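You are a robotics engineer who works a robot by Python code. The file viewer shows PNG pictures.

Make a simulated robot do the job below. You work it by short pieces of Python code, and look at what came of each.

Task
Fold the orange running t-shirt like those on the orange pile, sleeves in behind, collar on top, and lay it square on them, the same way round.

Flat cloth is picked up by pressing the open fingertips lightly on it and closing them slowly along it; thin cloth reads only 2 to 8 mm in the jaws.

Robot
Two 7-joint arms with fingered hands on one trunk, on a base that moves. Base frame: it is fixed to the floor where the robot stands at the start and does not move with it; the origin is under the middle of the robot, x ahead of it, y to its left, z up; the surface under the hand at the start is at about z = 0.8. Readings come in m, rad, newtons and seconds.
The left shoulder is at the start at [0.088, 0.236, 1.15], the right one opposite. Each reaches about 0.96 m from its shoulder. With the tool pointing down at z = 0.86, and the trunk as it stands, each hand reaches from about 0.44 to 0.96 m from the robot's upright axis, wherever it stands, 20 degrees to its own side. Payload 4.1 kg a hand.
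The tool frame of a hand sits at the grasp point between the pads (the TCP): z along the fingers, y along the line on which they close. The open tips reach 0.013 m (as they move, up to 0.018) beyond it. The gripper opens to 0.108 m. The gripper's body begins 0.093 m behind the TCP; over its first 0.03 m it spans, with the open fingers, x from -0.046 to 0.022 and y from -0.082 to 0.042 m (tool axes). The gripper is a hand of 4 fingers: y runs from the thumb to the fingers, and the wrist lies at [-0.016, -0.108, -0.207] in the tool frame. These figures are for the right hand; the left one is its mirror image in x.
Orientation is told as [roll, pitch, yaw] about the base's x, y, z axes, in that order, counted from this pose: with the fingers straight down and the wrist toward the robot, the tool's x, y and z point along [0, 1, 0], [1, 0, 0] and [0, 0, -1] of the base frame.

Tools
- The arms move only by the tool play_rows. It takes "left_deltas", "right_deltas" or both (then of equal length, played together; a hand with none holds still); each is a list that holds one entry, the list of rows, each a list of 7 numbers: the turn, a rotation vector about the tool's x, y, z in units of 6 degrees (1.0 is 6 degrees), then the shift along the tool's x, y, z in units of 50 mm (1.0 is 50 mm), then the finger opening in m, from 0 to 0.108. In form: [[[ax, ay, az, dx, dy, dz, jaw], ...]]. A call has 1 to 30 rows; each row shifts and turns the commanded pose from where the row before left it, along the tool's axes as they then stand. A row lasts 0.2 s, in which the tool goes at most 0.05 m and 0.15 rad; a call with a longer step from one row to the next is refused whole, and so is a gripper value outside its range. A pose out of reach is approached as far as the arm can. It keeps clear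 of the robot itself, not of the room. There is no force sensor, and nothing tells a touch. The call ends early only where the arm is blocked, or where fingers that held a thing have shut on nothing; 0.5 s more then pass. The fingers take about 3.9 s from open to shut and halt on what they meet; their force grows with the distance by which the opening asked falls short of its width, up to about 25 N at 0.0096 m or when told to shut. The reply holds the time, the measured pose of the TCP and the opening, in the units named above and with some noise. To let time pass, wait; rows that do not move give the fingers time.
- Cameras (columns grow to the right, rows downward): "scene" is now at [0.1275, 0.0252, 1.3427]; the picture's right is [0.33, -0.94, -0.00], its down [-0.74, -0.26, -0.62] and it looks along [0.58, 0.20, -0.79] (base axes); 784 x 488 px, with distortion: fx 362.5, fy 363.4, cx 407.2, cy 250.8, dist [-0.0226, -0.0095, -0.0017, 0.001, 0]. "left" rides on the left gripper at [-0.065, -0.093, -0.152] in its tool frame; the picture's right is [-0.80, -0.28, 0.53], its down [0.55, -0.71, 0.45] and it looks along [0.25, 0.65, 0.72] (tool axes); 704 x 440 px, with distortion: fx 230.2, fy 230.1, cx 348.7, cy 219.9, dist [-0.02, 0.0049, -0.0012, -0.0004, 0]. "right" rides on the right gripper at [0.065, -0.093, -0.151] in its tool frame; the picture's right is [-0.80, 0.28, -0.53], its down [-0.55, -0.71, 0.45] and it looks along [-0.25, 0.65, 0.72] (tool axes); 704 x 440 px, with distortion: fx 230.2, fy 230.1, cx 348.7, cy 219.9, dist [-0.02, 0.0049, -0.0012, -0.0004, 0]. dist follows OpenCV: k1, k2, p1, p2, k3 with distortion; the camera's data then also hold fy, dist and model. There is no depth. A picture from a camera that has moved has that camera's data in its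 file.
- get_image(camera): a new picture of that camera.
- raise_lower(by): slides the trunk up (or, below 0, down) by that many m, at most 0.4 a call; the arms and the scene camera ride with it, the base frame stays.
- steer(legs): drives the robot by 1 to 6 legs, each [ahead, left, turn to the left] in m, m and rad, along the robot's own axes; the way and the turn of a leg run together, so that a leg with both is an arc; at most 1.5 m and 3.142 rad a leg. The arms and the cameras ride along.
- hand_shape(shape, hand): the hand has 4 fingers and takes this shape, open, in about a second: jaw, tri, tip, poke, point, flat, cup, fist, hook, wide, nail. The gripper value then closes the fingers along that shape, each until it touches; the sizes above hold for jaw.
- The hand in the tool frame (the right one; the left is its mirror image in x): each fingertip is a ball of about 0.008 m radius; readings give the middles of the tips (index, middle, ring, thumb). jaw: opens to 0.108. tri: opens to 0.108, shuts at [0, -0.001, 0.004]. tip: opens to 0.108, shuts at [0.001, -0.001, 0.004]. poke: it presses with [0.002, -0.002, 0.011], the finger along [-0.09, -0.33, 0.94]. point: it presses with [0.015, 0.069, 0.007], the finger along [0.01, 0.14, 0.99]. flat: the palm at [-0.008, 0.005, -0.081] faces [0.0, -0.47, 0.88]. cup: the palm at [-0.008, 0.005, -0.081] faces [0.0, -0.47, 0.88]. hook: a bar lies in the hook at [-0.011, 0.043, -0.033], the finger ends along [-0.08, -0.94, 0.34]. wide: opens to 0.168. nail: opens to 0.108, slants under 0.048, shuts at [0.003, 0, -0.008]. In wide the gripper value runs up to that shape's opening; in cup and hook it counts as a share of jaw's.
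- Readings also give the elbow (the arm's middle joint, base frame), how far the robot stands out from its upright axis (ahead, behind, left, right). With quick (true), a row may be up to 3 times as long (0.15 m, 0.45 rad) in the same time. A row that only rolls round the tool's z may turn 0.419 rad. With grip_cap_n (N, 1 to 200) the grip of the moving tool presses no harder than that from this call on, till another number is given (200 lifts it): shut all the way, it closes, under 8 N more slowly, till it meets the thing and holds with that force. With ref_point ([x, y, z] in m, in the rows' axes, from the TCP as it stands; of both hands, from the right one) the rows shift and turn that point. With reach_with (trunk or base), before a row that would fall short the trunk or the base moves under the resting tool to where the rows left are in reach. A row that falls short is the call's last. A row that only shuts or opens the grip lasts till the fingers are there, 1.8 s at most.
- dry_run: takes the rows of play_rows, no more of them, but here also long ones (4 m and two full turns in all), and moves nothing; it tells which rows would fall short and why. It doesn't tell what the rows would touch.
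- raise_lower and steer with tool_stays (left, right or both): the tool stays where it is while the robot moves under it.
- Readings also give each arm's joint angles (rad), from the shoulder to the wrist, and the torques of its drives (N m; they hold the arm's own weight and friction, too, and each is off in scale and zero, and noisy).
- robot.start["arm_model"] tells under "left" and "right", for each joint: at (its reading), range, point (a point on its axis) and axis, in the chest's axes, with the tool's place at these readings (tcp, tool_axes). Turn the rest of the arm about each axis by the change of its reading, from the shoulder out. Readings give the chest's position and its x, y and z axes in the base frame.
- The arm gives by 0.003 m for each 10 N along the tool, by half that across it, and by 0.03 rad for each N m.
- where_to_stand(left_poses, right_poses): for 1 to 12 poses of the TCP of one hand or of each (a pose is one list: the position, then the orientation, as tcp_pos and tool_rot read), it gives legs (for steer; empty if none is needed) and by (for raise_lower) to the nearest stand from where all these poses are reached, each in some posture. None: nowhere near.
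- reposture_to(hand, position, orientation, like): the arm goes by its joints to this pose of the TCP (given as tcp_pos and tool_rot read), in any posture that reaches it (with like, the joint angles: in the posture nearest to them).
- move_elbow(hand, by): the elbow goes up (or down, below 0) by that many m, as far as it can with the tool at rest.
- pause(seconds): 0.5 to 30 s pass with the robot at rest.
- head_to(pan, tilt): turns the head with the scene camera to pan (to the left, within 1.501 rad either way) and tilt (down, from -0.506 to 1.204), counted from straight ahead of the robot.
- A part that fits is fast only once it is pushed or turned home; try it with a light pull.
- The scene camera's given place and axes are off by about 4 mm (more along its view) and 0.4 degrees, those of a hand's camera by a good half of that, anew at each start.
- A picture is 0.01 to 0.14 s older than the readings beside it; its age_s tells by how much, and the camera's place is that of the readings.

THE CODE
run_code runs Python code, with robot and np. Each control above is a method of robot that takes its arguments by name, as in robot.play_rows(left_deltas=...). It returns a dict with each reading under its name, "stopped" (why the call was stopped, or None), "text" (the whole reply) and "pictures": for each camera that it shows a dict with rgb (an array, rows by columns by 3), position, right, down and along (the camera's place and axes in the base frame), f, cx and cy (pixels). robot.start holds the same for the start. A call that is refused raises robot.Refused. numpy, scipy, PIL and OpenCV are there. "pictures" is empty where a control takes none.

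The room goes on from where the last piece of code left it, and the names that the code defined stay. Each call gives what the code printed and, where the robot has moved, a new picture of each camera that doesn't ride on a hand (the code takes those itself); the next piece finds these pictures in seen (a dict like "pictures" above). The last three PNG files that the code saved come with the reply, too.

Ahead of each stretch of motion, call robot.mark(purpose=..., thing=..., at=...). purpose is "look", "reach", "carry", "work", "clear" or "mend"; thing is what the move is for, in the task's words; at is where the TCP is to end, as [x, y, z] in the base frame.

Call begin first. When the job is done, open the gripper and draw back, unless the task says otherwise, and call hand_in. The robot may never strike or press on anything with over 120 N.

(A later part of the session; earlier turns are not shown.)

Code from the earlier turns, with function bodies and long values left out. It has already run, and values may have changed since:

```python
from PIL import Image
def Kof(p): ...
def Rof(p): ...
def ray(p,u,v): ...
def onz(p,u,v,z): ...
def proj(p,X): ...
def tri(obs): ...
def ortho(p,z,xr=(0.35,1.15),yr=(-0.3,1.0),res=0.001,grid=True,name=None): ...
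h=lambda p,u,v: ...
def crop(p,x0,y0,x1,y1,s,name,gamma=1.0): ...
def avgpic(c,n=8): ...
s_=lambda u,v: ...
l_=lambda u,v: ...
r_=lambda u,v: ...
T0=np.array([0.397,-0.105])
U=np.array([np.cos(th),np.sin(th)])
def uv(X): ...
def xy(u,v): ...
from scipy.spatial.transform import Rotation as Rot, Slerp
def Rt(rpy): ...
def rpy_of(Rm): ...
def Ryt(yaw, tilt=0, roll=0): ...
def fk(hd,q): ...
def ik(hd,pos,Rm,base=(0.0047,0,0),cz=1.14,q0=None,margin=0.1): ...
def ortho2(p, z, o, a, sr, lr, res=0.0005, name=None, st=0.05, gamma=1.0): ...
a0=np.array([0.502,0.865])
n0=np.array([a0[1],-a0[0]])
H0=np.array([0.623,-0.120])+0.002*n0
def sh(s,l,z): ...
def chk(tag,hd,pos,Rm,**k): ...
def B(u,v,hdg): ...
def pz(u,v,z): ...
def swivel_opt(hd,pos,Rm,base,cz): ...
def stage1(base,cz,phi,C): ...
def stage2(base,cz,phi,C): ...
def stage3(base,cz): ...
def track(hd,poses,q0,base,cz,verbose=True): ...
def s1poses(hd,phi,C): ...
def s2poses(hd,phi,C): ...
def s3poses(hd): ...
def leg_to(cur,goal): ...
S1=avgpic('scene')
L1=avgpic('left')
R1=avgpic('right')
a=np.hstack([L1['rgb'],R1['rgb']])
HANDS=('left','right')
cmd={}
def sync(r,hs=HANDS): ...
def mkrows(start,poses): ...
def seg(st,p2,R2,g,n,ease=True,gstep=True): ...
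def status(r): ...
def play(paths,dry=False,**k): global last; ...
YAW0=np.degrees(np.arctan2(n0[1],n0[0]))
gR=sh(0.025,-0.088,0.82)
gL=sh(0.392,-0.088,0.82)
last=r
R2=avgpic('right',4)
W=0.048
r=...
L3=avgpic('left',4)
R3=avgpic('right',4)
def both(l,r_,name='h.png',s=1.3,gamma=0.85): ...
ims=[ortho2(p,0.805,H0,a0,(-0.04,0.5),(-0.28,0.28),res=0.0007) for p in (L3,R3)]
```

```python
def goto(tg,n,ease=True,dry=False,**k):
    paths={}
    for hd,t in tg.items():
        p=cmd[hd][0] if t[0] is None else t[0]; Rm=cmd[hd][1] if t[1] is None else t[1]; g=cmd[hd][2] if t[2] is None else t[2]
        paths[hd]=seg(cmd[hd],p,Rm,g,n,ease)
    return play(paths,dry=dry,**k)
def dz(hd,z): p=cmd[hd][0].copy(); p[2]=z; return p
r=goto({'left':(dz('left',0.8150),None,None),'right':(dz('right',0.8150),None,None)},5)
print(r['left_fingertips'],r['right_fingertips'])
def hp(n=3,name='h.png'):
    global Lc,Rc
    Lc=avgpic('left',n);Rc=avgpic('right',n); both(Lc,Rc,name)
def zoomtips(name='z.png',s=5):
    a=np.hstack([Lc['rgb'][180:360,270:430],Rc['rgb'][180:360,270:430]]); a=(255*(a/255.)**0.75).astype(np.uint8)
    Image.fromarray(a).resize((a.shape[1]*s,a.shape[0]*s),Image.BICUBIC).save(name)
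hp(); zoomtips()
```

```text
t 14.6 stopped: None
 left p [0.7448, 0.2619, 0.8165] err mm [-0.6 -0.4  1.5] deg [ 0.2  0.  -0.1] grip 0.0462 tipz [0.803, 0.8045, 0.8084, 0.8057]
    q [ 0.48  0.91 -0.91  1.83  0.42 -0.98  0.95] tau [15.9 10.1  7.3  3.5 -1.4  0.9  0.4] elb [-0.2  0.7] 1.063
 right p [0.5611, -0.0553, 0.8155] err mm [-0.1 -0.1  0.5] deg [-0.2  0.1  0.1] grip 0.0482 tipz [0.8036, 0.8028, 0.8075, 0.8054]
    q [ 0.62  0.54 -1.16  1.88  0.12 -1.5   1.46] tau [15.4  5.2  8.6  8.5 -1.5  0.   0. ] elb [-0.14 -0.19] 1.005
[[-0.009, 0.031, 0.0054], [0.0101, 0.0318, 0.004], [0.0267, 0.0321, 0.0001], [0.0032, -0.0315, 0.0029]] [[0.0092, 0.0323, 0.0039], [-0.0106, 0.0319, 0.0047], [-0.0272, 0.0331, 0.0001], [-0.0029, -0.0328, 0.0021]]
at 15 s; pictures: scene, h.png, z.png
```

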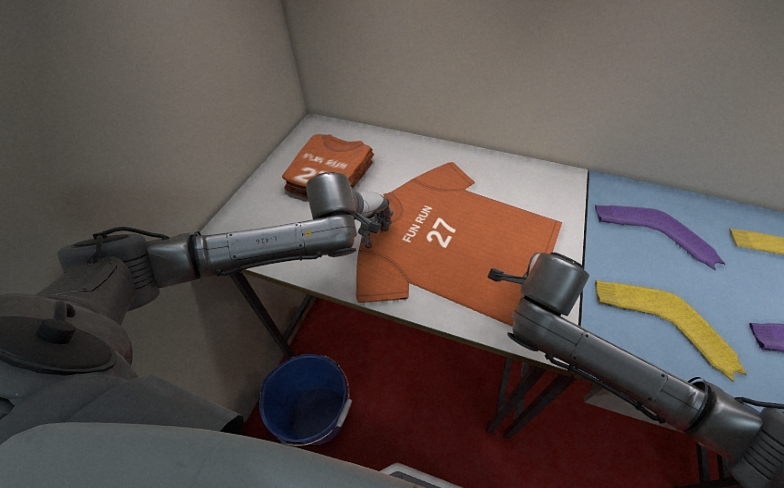

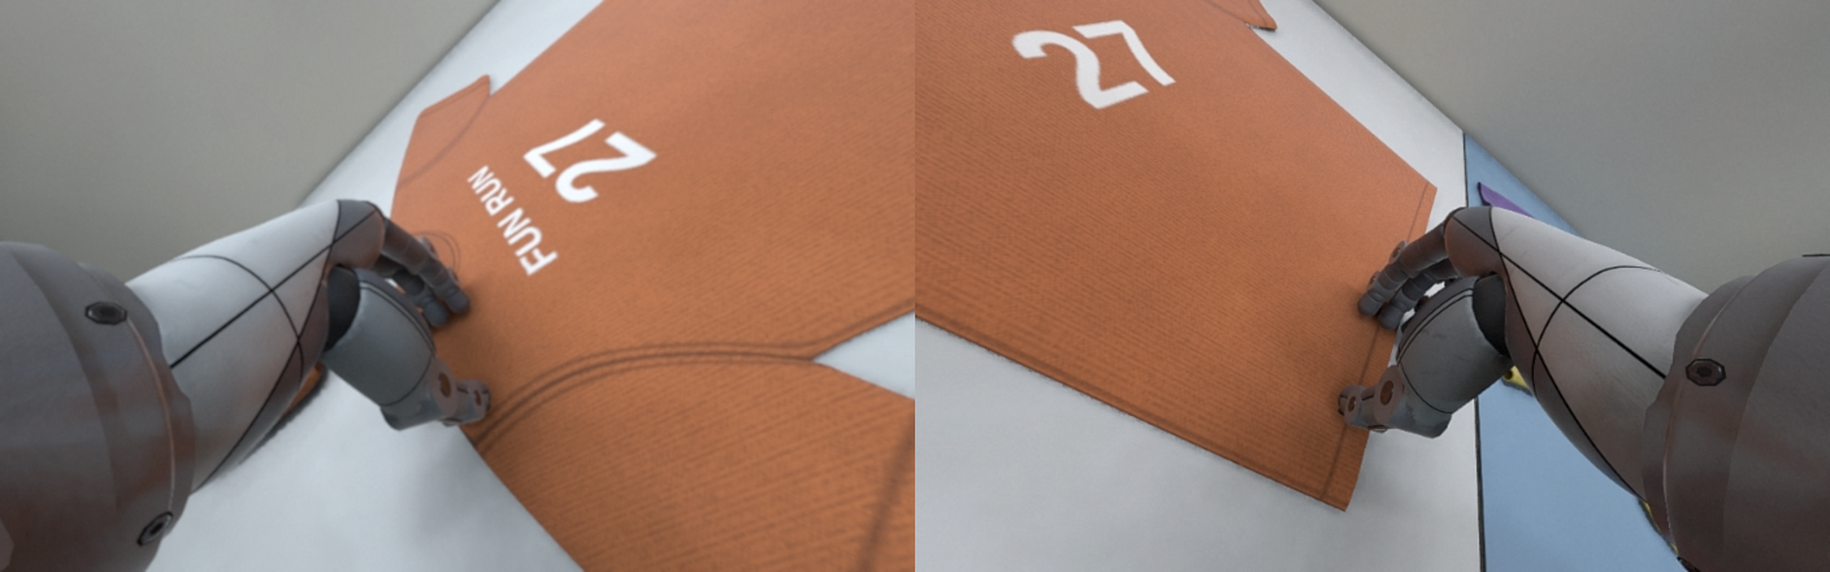

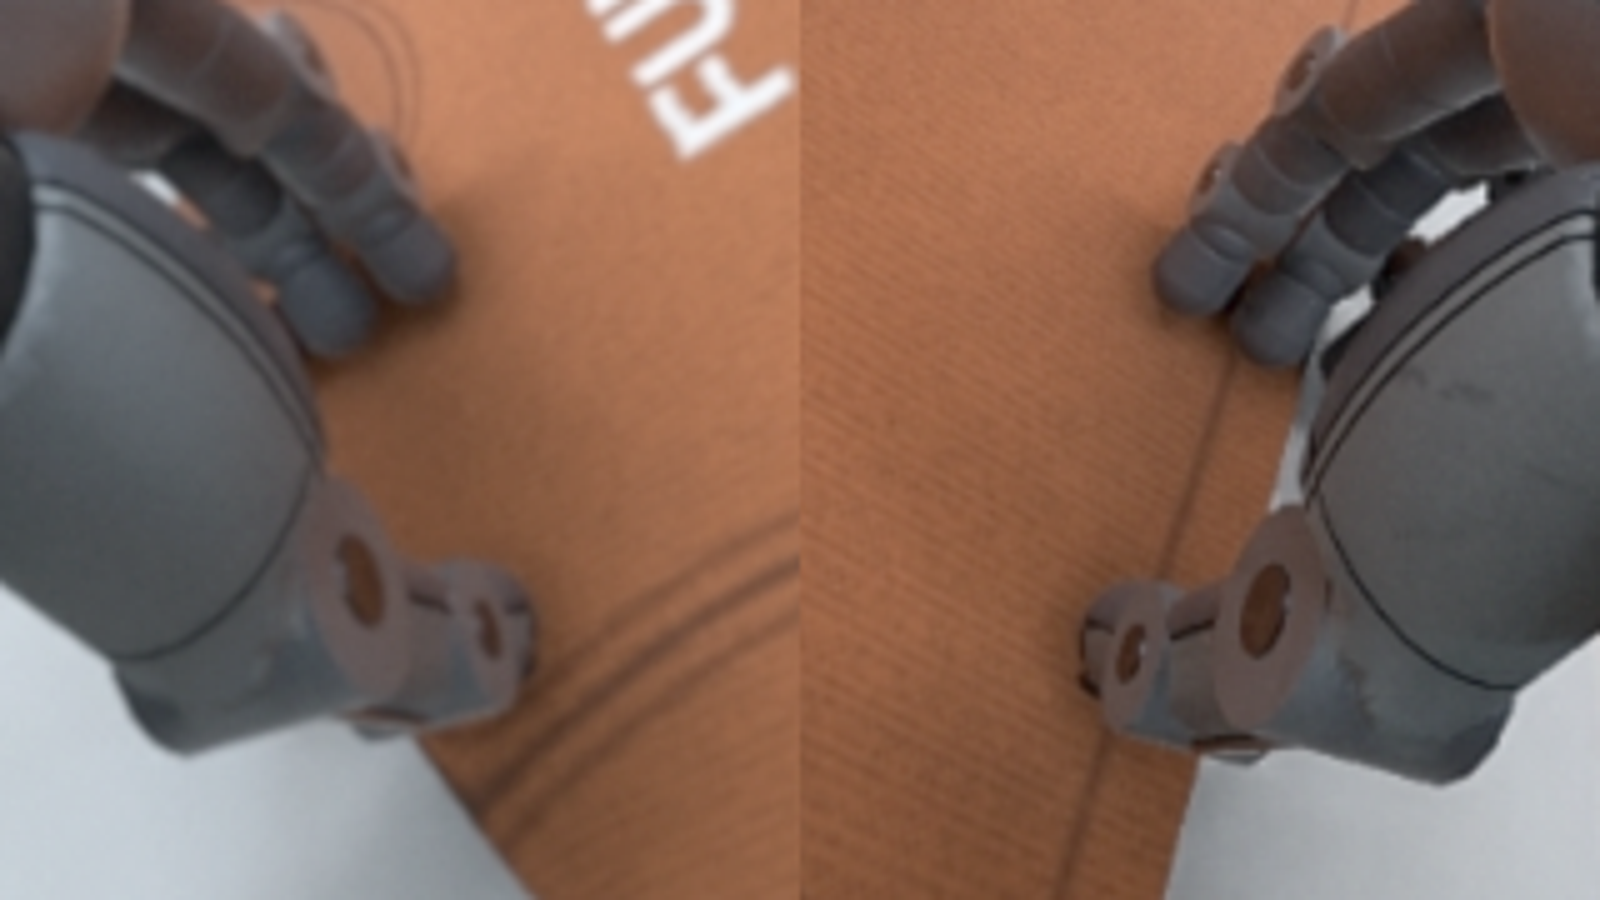

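```python
r=goto({'left':(dz('left',0.812),None,None),'right':(dz('right',0.812),None,None)},2)
print(r['left_fingertips'],r['right_fingertips'])
def avgread(n=10):
    rs=[robot.get_image(camera='left') for i in range(n)]
    return rs
x=robot.get_image(camera='left'); print(x.keys())
Lc=avgpic('left',3);Rc=avgpic('right',3); zoomtips()
```

```text
t 15.4 stopped: None
 left p [0.7443, 0.2618, 0.8145] err mm [-1.1 -0.5  2.5] deg [-0.  -0.  -0.2] grip 0.0464 tipz [0.8008, 0.8025, 0.8064, 0.8036]
    q [ 0.48  0.9  -0.91  1.83  0.41 -0.98  0.95] tau [14.8 10.5  6.7  2.6 -0.9  0.5  0.3] elb [-0.2  0.7] 1.061
 right p [0.5616, -0.0555, 0.8142] err mm [ 0.4 -0.3  2.2] deg [-0.2 -0.1  0.1] grip 0.0484 tipz [0.8023, 0.8016, 0.8063, 0.804]
    q [ 0.62  0.53 -1.16  1.87  0.12 -1.49  1.46] tau [13.9  4.9  7.5  6.6 -0.5 -0.2 -0. ] elb [-0.14 -0.19] 1.004
[[-0.0085, 0.0316, 0.0057], [0.0101, 0.0318, 0.004], [0.0267, 0.0321, 0.0001], [0.0032, -0.0315, 0.0029]] [[0.0084, 0.0329, 0.004], [-0.0106, 0.0319, 0.0047], [-0.0272, 0.0331, 0.0001], [-0.0029, -0.0328, 0.0021]]
dict_keys(['stopped', 'text', 'taken', 'pictures'])
at 15 s; pictures: scene, z.png
```

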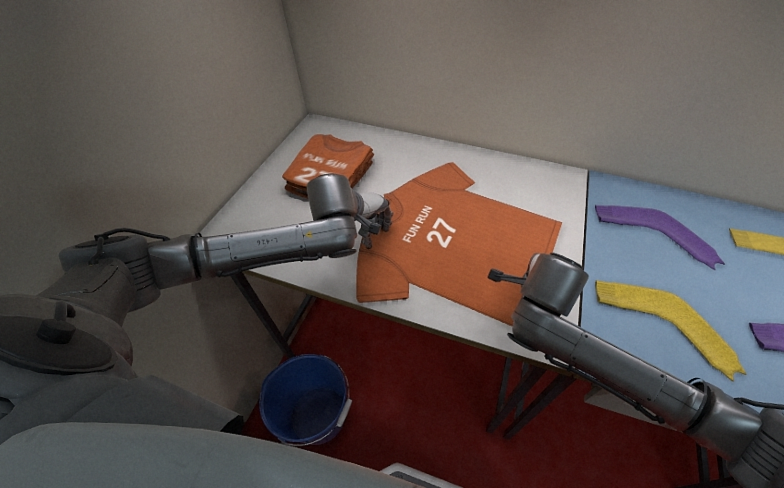

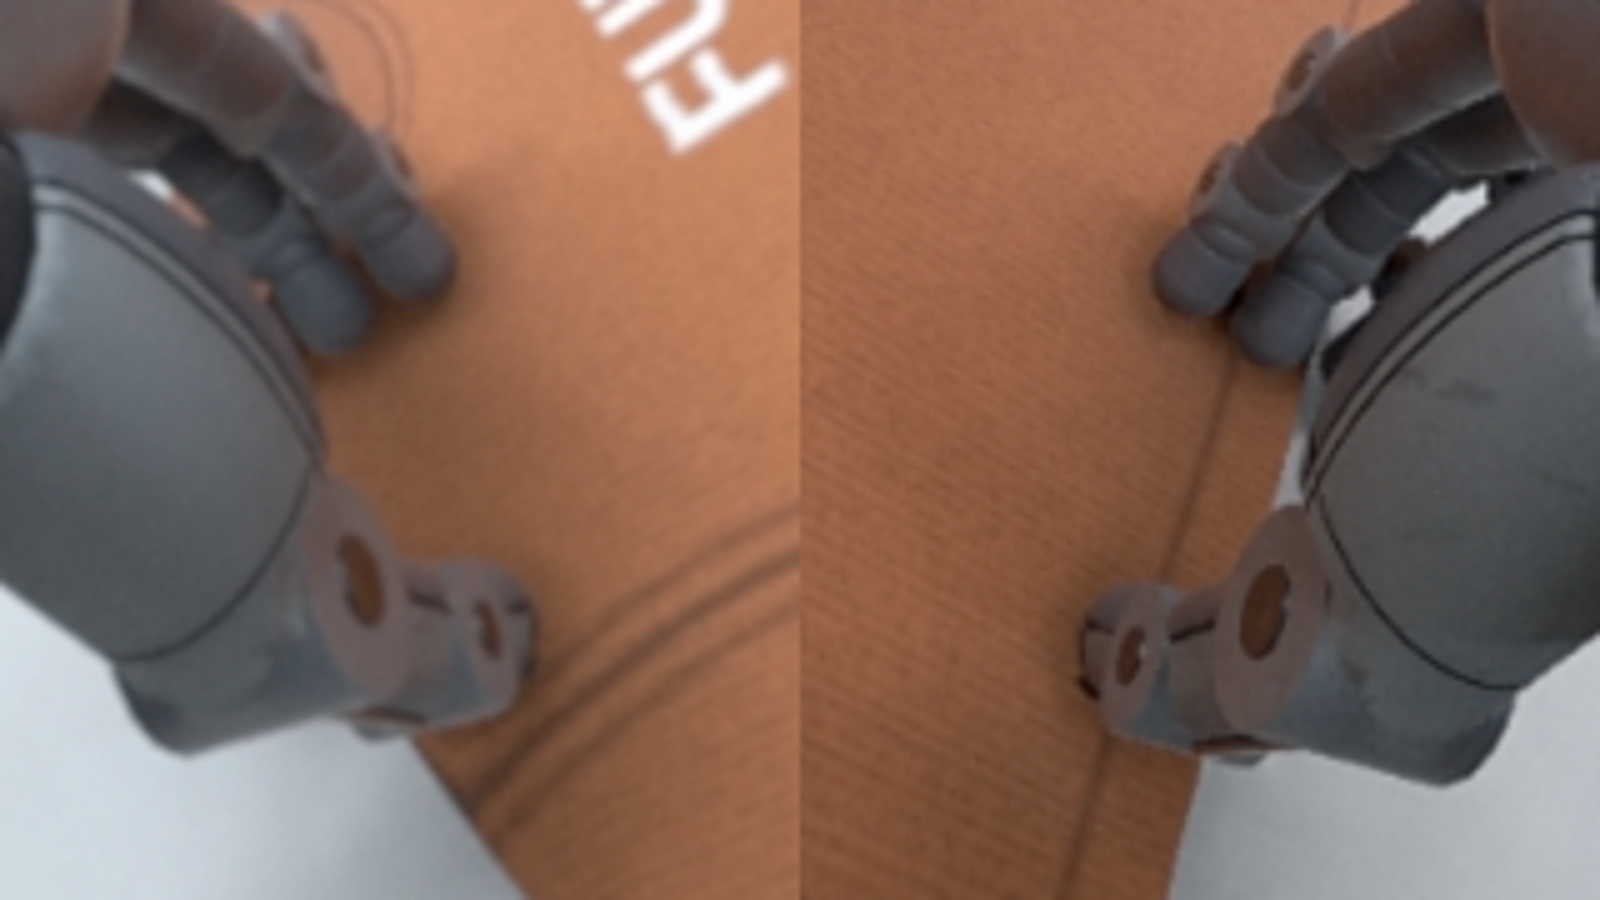

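```python
gs=[0.048,0.048,0.044,0.040,0.036,0.032,0.028,0.024,0.020,0.016,0.012,0,0,0]
paths={}
for hd in HANDS:
    p=cmd[hd][0].copy(); p[2]=0.8112
    paths[hd]=[[p,Ryt(YAW0,2.2),g] for g in gs]
r=play(paths)
print(r['left_fingertips'],r['right_fingertips'])
hp(); zoomtips()
```

```text
t 20.4 stopped: None
 left p [0.744, 0.2615, 0.8136] err mm [-1.4 -0.8  2.4] deg [-0.  -0.1 -0.2] grip 0.0084 tipz [0.8031, 0.8028, 0.8046, 0.8054]
    q [ 0.45  0.9  -0.9   1.83  0.36 -0.95  0.96] tau [15.5  9.8  7.1  2.9 -1.   0.6  0.3] elb [-0.21  0.7 ] 1.055
 right p [0.561, -0.055, 0.8136] err mm [-0.2  0.2  2.4] deg [ 0.1 -0.1  0.2] grip 0.0056 tipz [0.8032, 0.8036, 0.8062, 0.8078]
    q [ 0.6   0.54 -1.17  1.87  0.07 -1.48  1.48] tau [14.   5.3  7.3  6.6 -0.4  0.  -0. ] elb [-0.14 -0.19] 1.001
[[-0.0068, 0.0112, 0.003], [0.0093, 0.0109, 0.0032], [0.0263, 0.0066, 0.0013], [-0.0016, -0.0028, 0.0001]] [[0.0085, 0.01, 0.0028], [-0.0095, 0.0073, 0.0023], [-0.0271, 0.0063, -0.0004], [0.0031, 0.0028, -0.0021]]
at 21 s; pictures: scene, h.png, z.png
```

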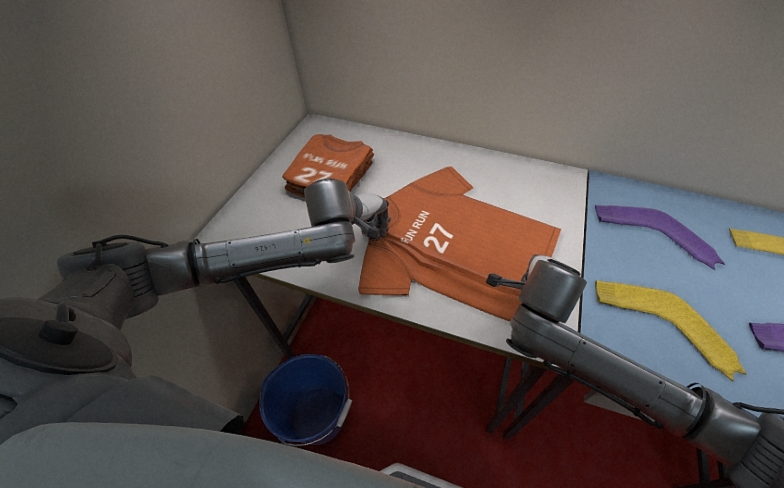

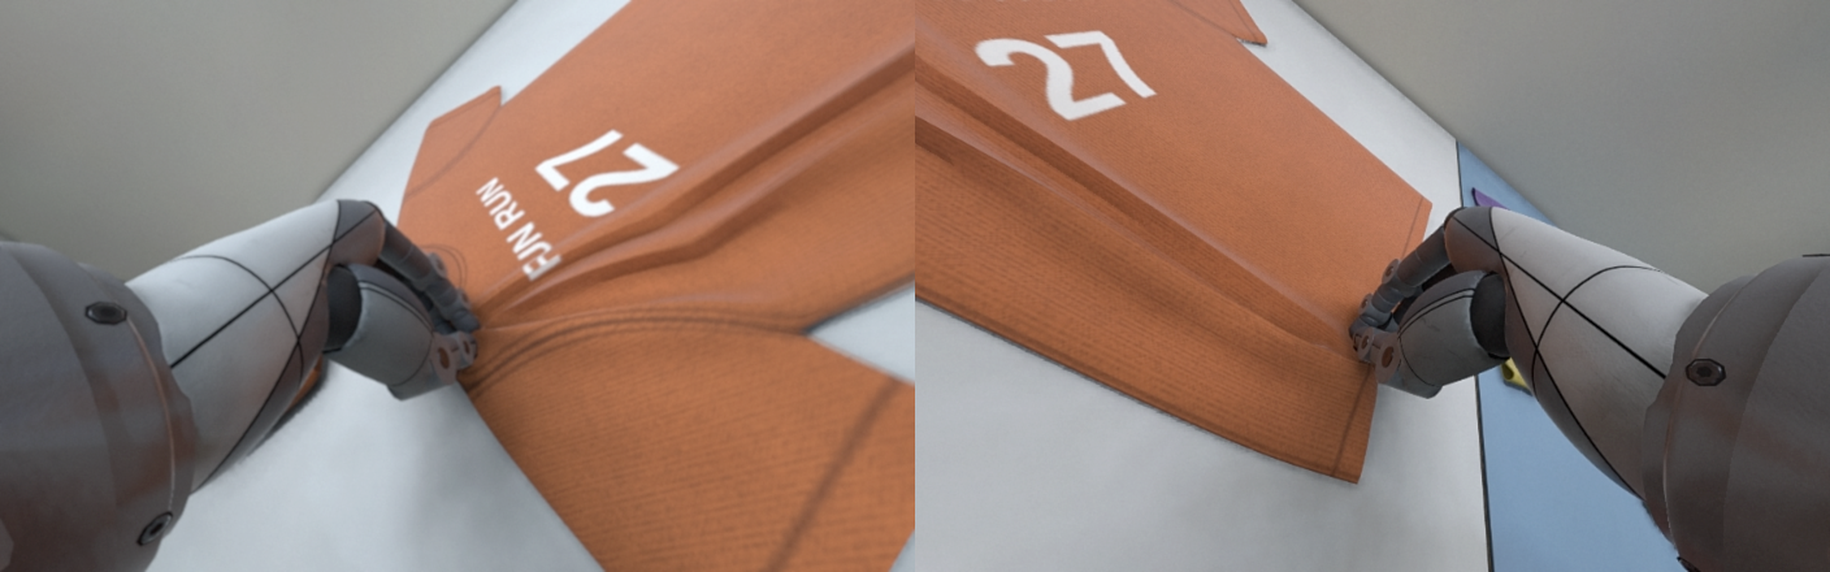

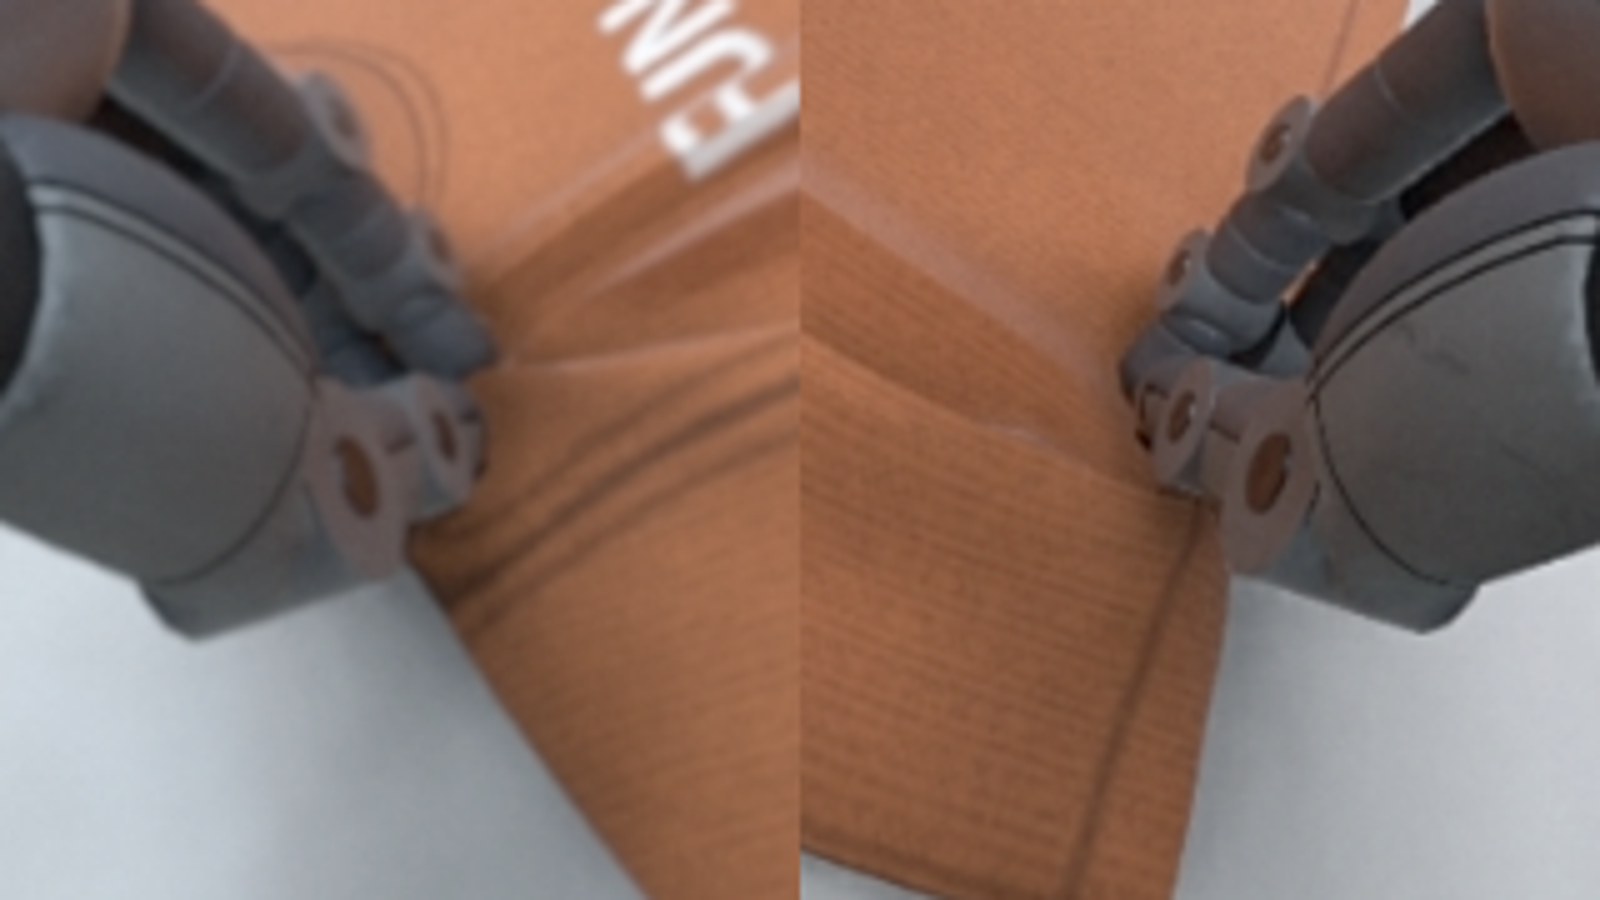

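```python
print({k:(v[0].round(4),v[2]) for k,v in cmd.items()})
robot.mark(purpose='work',thing='orange running t-shirt: lift by the near fold line so the near sleeve hangs behind',at=[float(gL[0]),float(gL[1]),1.15])
r=goto({'left':(dz('left',0.92)+np.r_[0.002*a0,0],None,0),'right':(dz('right',0.92)-np.r_[0.002*a0,0],None,0)},9)
hp()
Sc=avgpic('scene',3); crop(Sc,260,110,620,380,4,'c1.png',0.8)
```

```text
{'left': (array([0.745, 0.262, 0.811]), 0), 'right': (array([ 0.561, -0.055,  0.811]), 0)}
t 21.8 stopped: stopped in row 4 (right hand): the held thing left the tool; the commanded pose is now the measured one
 left p [0.7447, 0.2626, 0.849] err mm [ -1.7  -1.4 -71. ] deg [-0.  -0.1 -0.2] grip 0.0016 tipz [0.8359, 0.8383, 0.8406, 0.8407]
    q [ 0.48  0.94 -0.87  1.91  0.41 -1.01  0.96] tau [16.3 10.6  7.9  3.3 -1.2  0.7  0.3] elb [-0.2   0.71] 1.072
 right p [0.561, -0.0555, 0.8474] err mm [  0.8   1.4 -72.6] deg [-0.  -0.   0.2] grip 0.0 tipz [0.8343, 0.8358, 0.8396, 0.8352]
    q [ 0.64  0.55 -1.15  1.95  0.12 -1.56  1.46] tau [16.2  5.9  9.5  8.1 -1.5 -0.1  0. ] elb [-0.13 -0.2 ] 1.012
at 23 s; pictures: scene, h.png, c1.png
```

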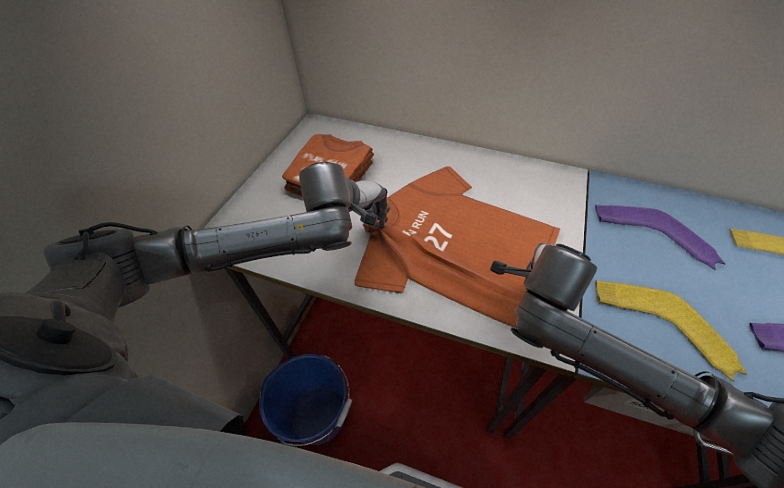

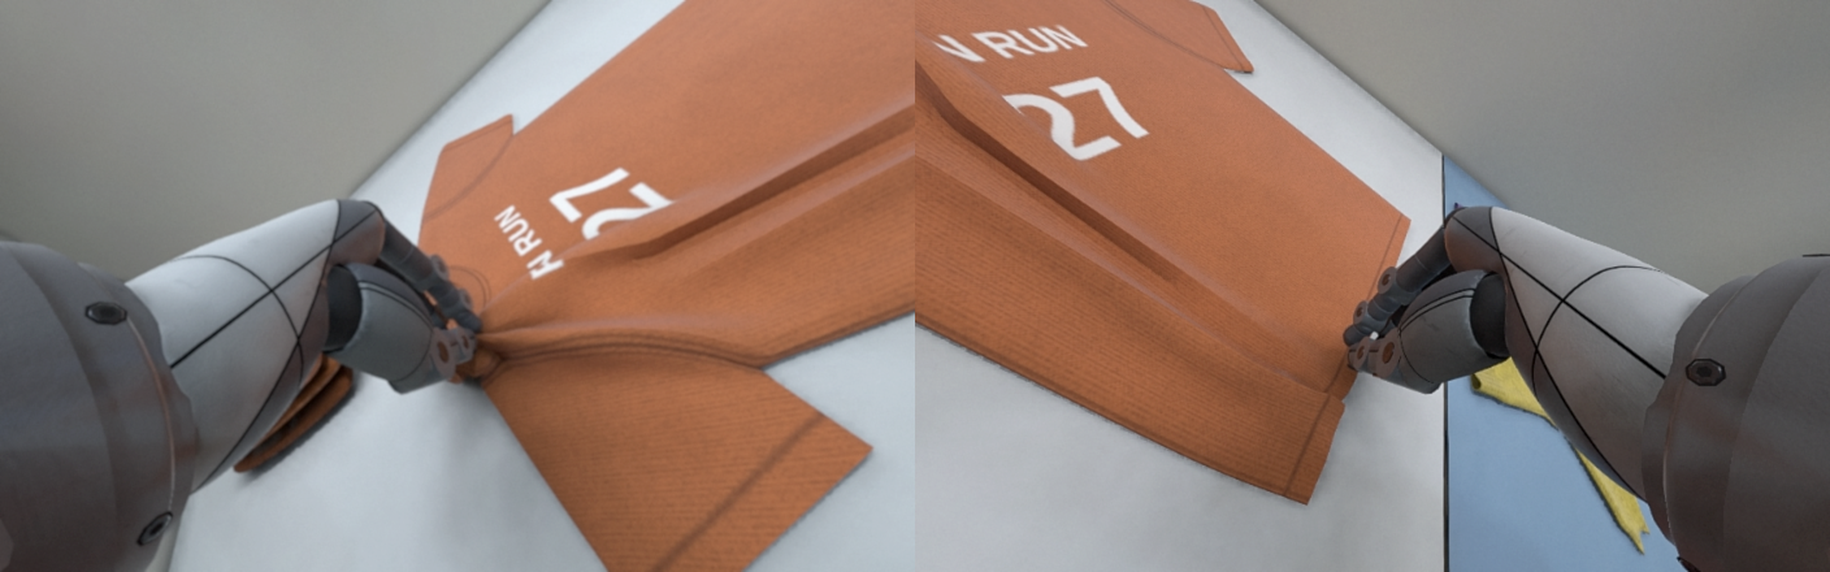

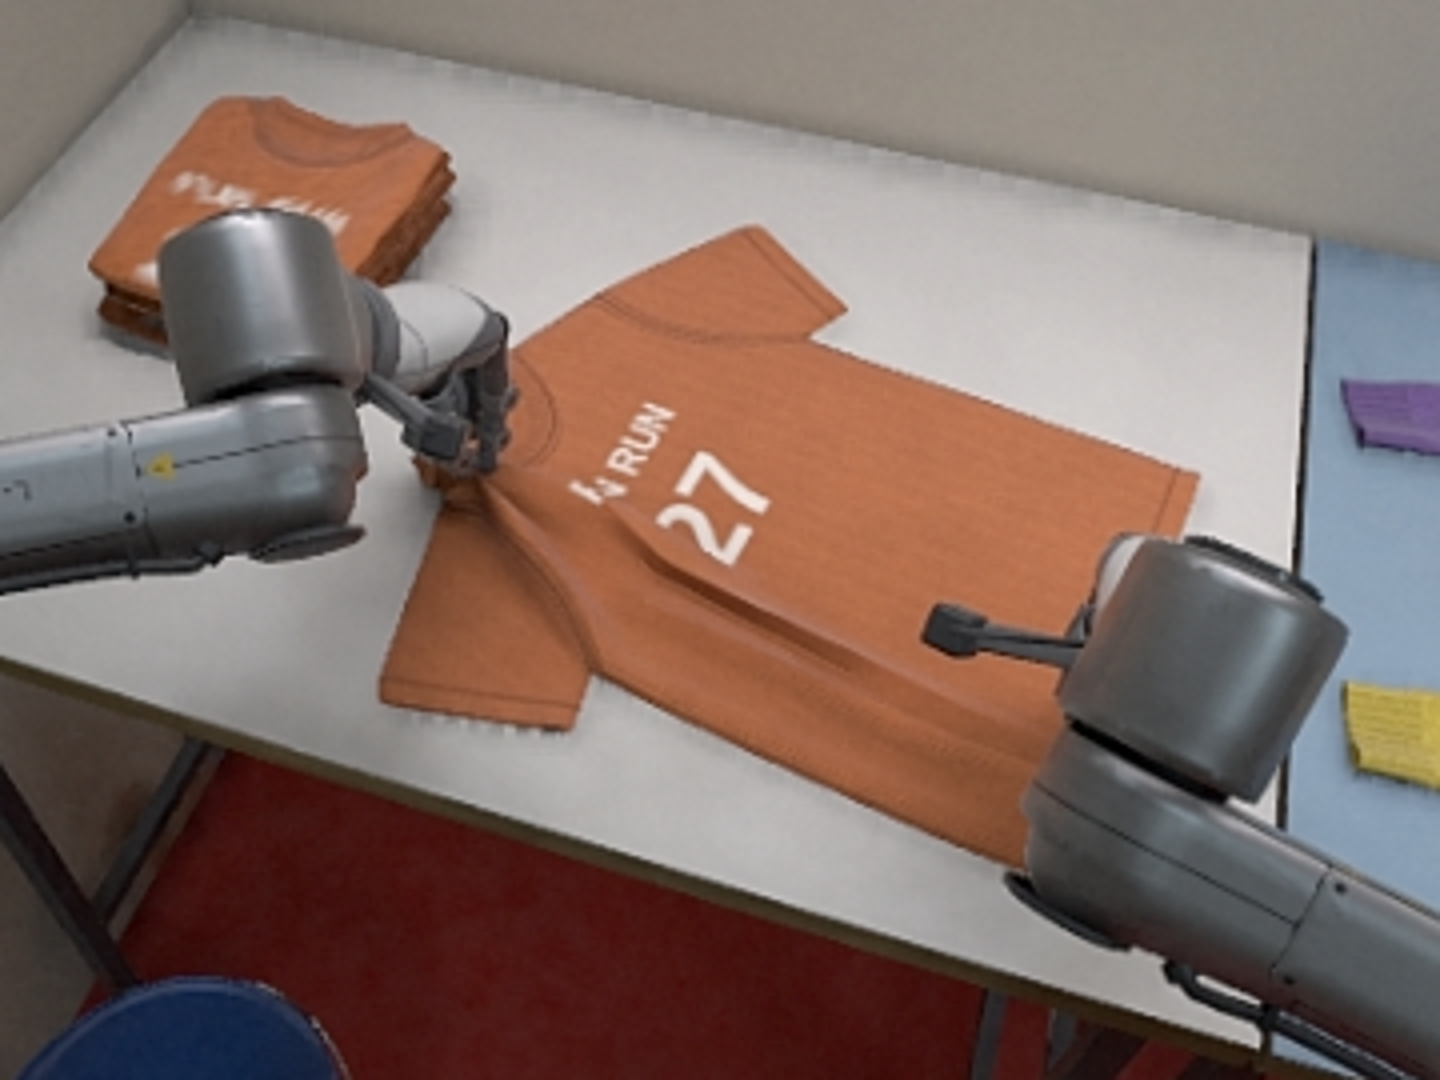

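```python
print(r['text'])
for hd in HANDS:
    cmd[hd]=[np.array(r[hd+'_tcp_pos']),Rt(r[hd+'_tool_rot']),0.0]
Lc=avgpic('left',6);Rc=avgpic('right',6)
def zoom2(name='z.png',s=7,y0=200,y1=330,x0=295,x1=415,gamma=0.7):
    a=np.hstack([Lc['rgb'][y0:y1,x0:x1],Rc['rgb'][y0:y1,704-x1:704-x0]]); a=(255*(a/255.)**gamma).astype(np.uint8)
    Image.fromarray(a).resize((a.shape[1]*s,a.shape[0]*s),Image.BICUBIC).save(name)
zoom2()
ims=[ortho2(p,0.805,H0,a0,(-0.04,0.5),(-0.28,0.28),res=0.0007) for p in (Lc,Rc)]
Image.fromarray(np.hstack(ims)).save('c1.png')
```

```text
time: 21.8
left_tcp_pos: [0.7447, 0.2626, 0.849]
left_tool_rot: [0.0, -0.04, -0.529]
left_grip_width: 0.0016
left_shape: jaw
left_fingertips: [[-0.0092, 0.0112, 0.0056], [0.0105, 0.0064, 0.003], [0.0271, 0.004, 0.0006], [-0.0028, 0.0002, 0.0003]]
left_joint angles: [0.48, 0.944, -0.874, 1.913, 0.408, -1.011, 0.962]
left_joint torques: [16.34, 10.59, 7.87, 3.32, -1.25, 0.74, 0.29]
left_elbow: [0.482, 0.632, 1.072]
right_tcp_pos: [0.561, -0.0555, 0.8474]
right_tool_rot: [0.0, -0.039, -0.523]
right_grip_width: 0.0
right_shape: jaw
right_fingertips: [[0.0097, 0.0059, 0.0053], [-0.0099, 0.0025, 0.0037], [-0.0271, 0.0021, -0.0001], [0.002, -0.0035, 0.0041]]
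right_joint angles: [0.639, 0.553, -1.147, 1.953, 0.115, -1.56, 1.463]
right_joint torques: [16.19, 5.88, 9.46, 8.14, -1.53, -0.08, 0.0]
right_elbow: [0.2, -0.237, 1.012]
left joints allow a turn about the tool's z of: [3.84, -1.396]
right joints allow a turn about the tool's z of: [0.698, -1.571]
trunk travel left (down, up): [-0.777, 0.163]
robot x, y, heading: [0.0536, 0.2448, -0.389]
stands out: [0.68, 0.29, 0.6, 0.46]
chest position: [0.0599, 0.2449, 1.2703]
chest axes: [[0.9235, -0.3835, -0.0036], [0.3835, 0.9235, -0.0008], [0.0037, -0.0006, 1.0]]
head pan, tilt: [0.333, 0.904]
stopped in row 4 (right hand): the held thing left the tool; the commanded pose is now the measured one
at 23 s; pictures: z.png, c1.png
```

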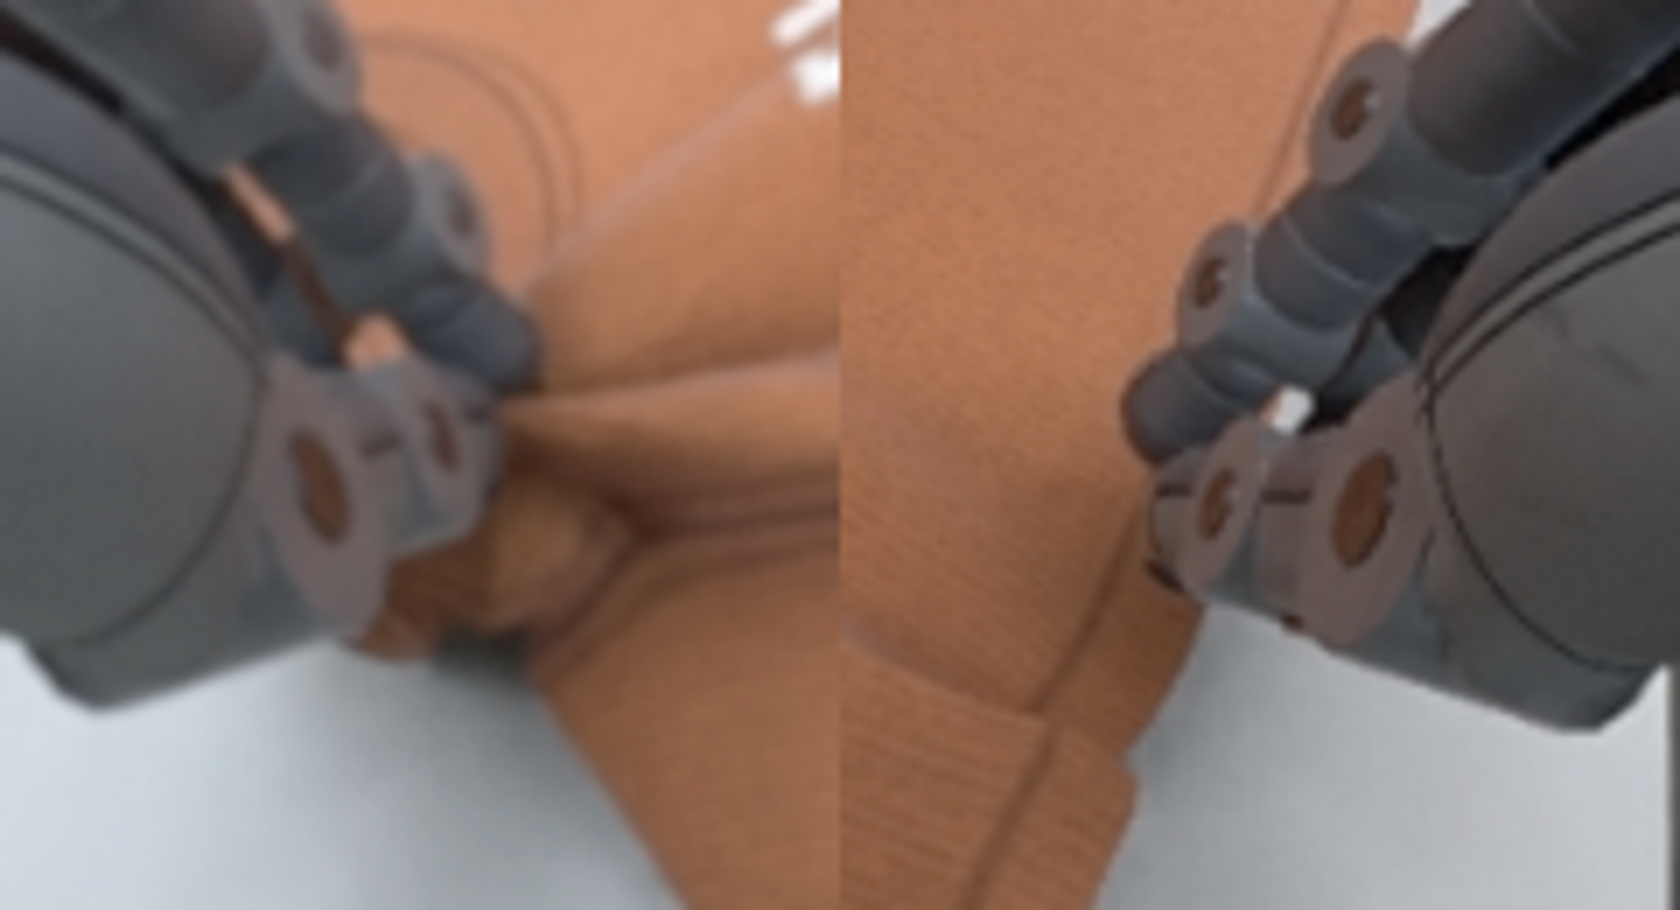

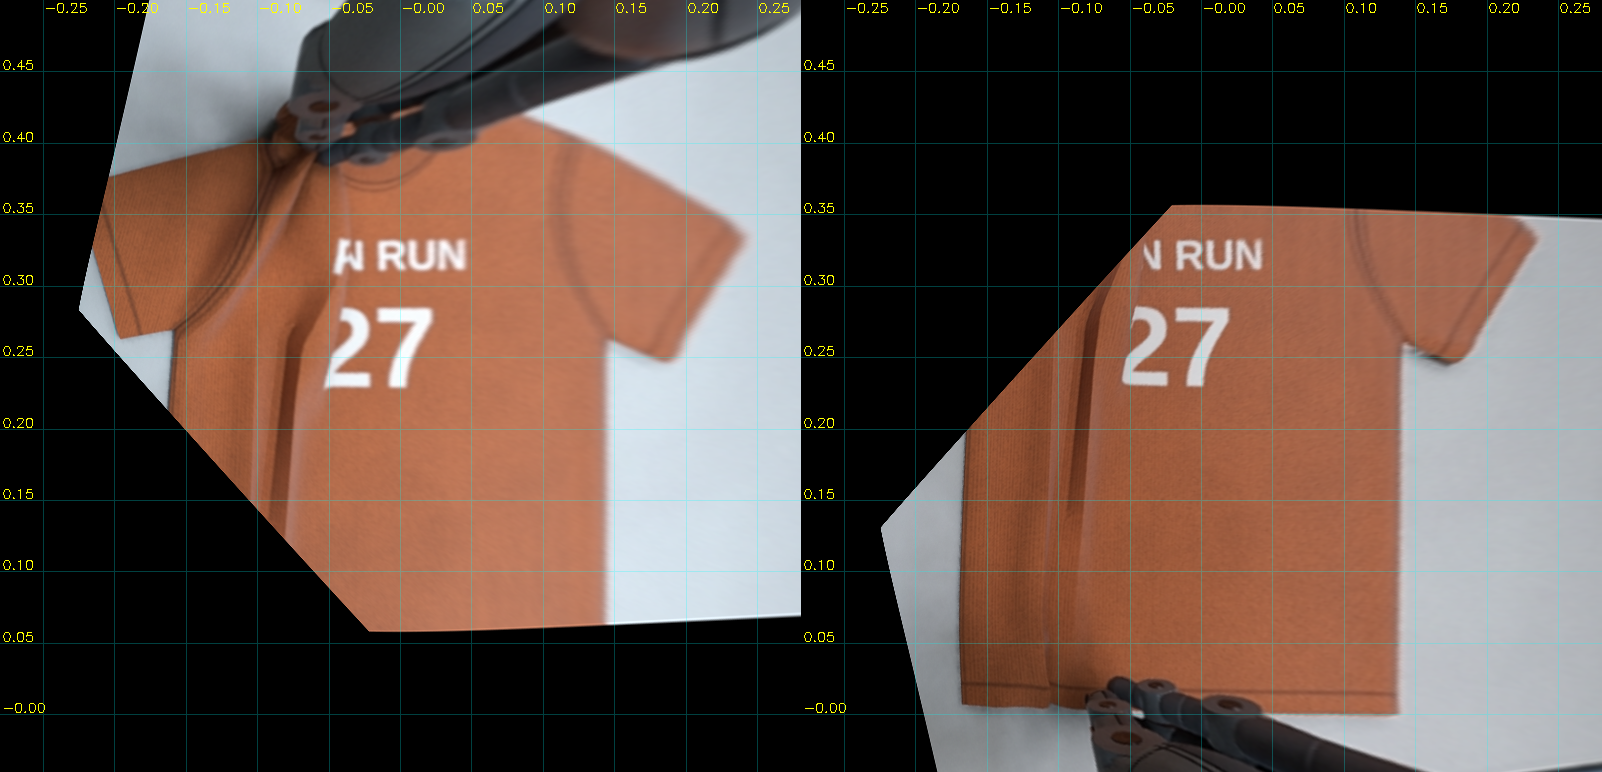

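```python
def crops(items,name,gamma=0.7):
    ims=[]
    for p,x0,y0,x1,y1,s in items:
        a=(255*(p['rgb'][y0:y1,x0:x1]/255.)**gamma).astype(np.uint8)
        ims.append(np.array(Image.fromarray(a).resize(((x1-x0)*s,(y1-y0)*s),Image.BICUBIC)))
    H=max(i.shape[0] for i in ims)
    Image.fromarray(np.hstack([np.pad(i,((0,H-i.shape[0]),(0,4),(0,0))) for i in ims])).save(name)
crops([(Rc,250,290,350,400,8),(Rc,190,0,290,80,8)],'c1.png')
crops([(Lc,570,260,690,440,6),(Lc,170,260,290,380,7)],'c2.png')
crops([(R1,0,0,110,90,9),(R2,0,0,200,200,4)],'c3.png')
```

```text
at 23 s; pictures: c1.png, c2.png, c3.png
```

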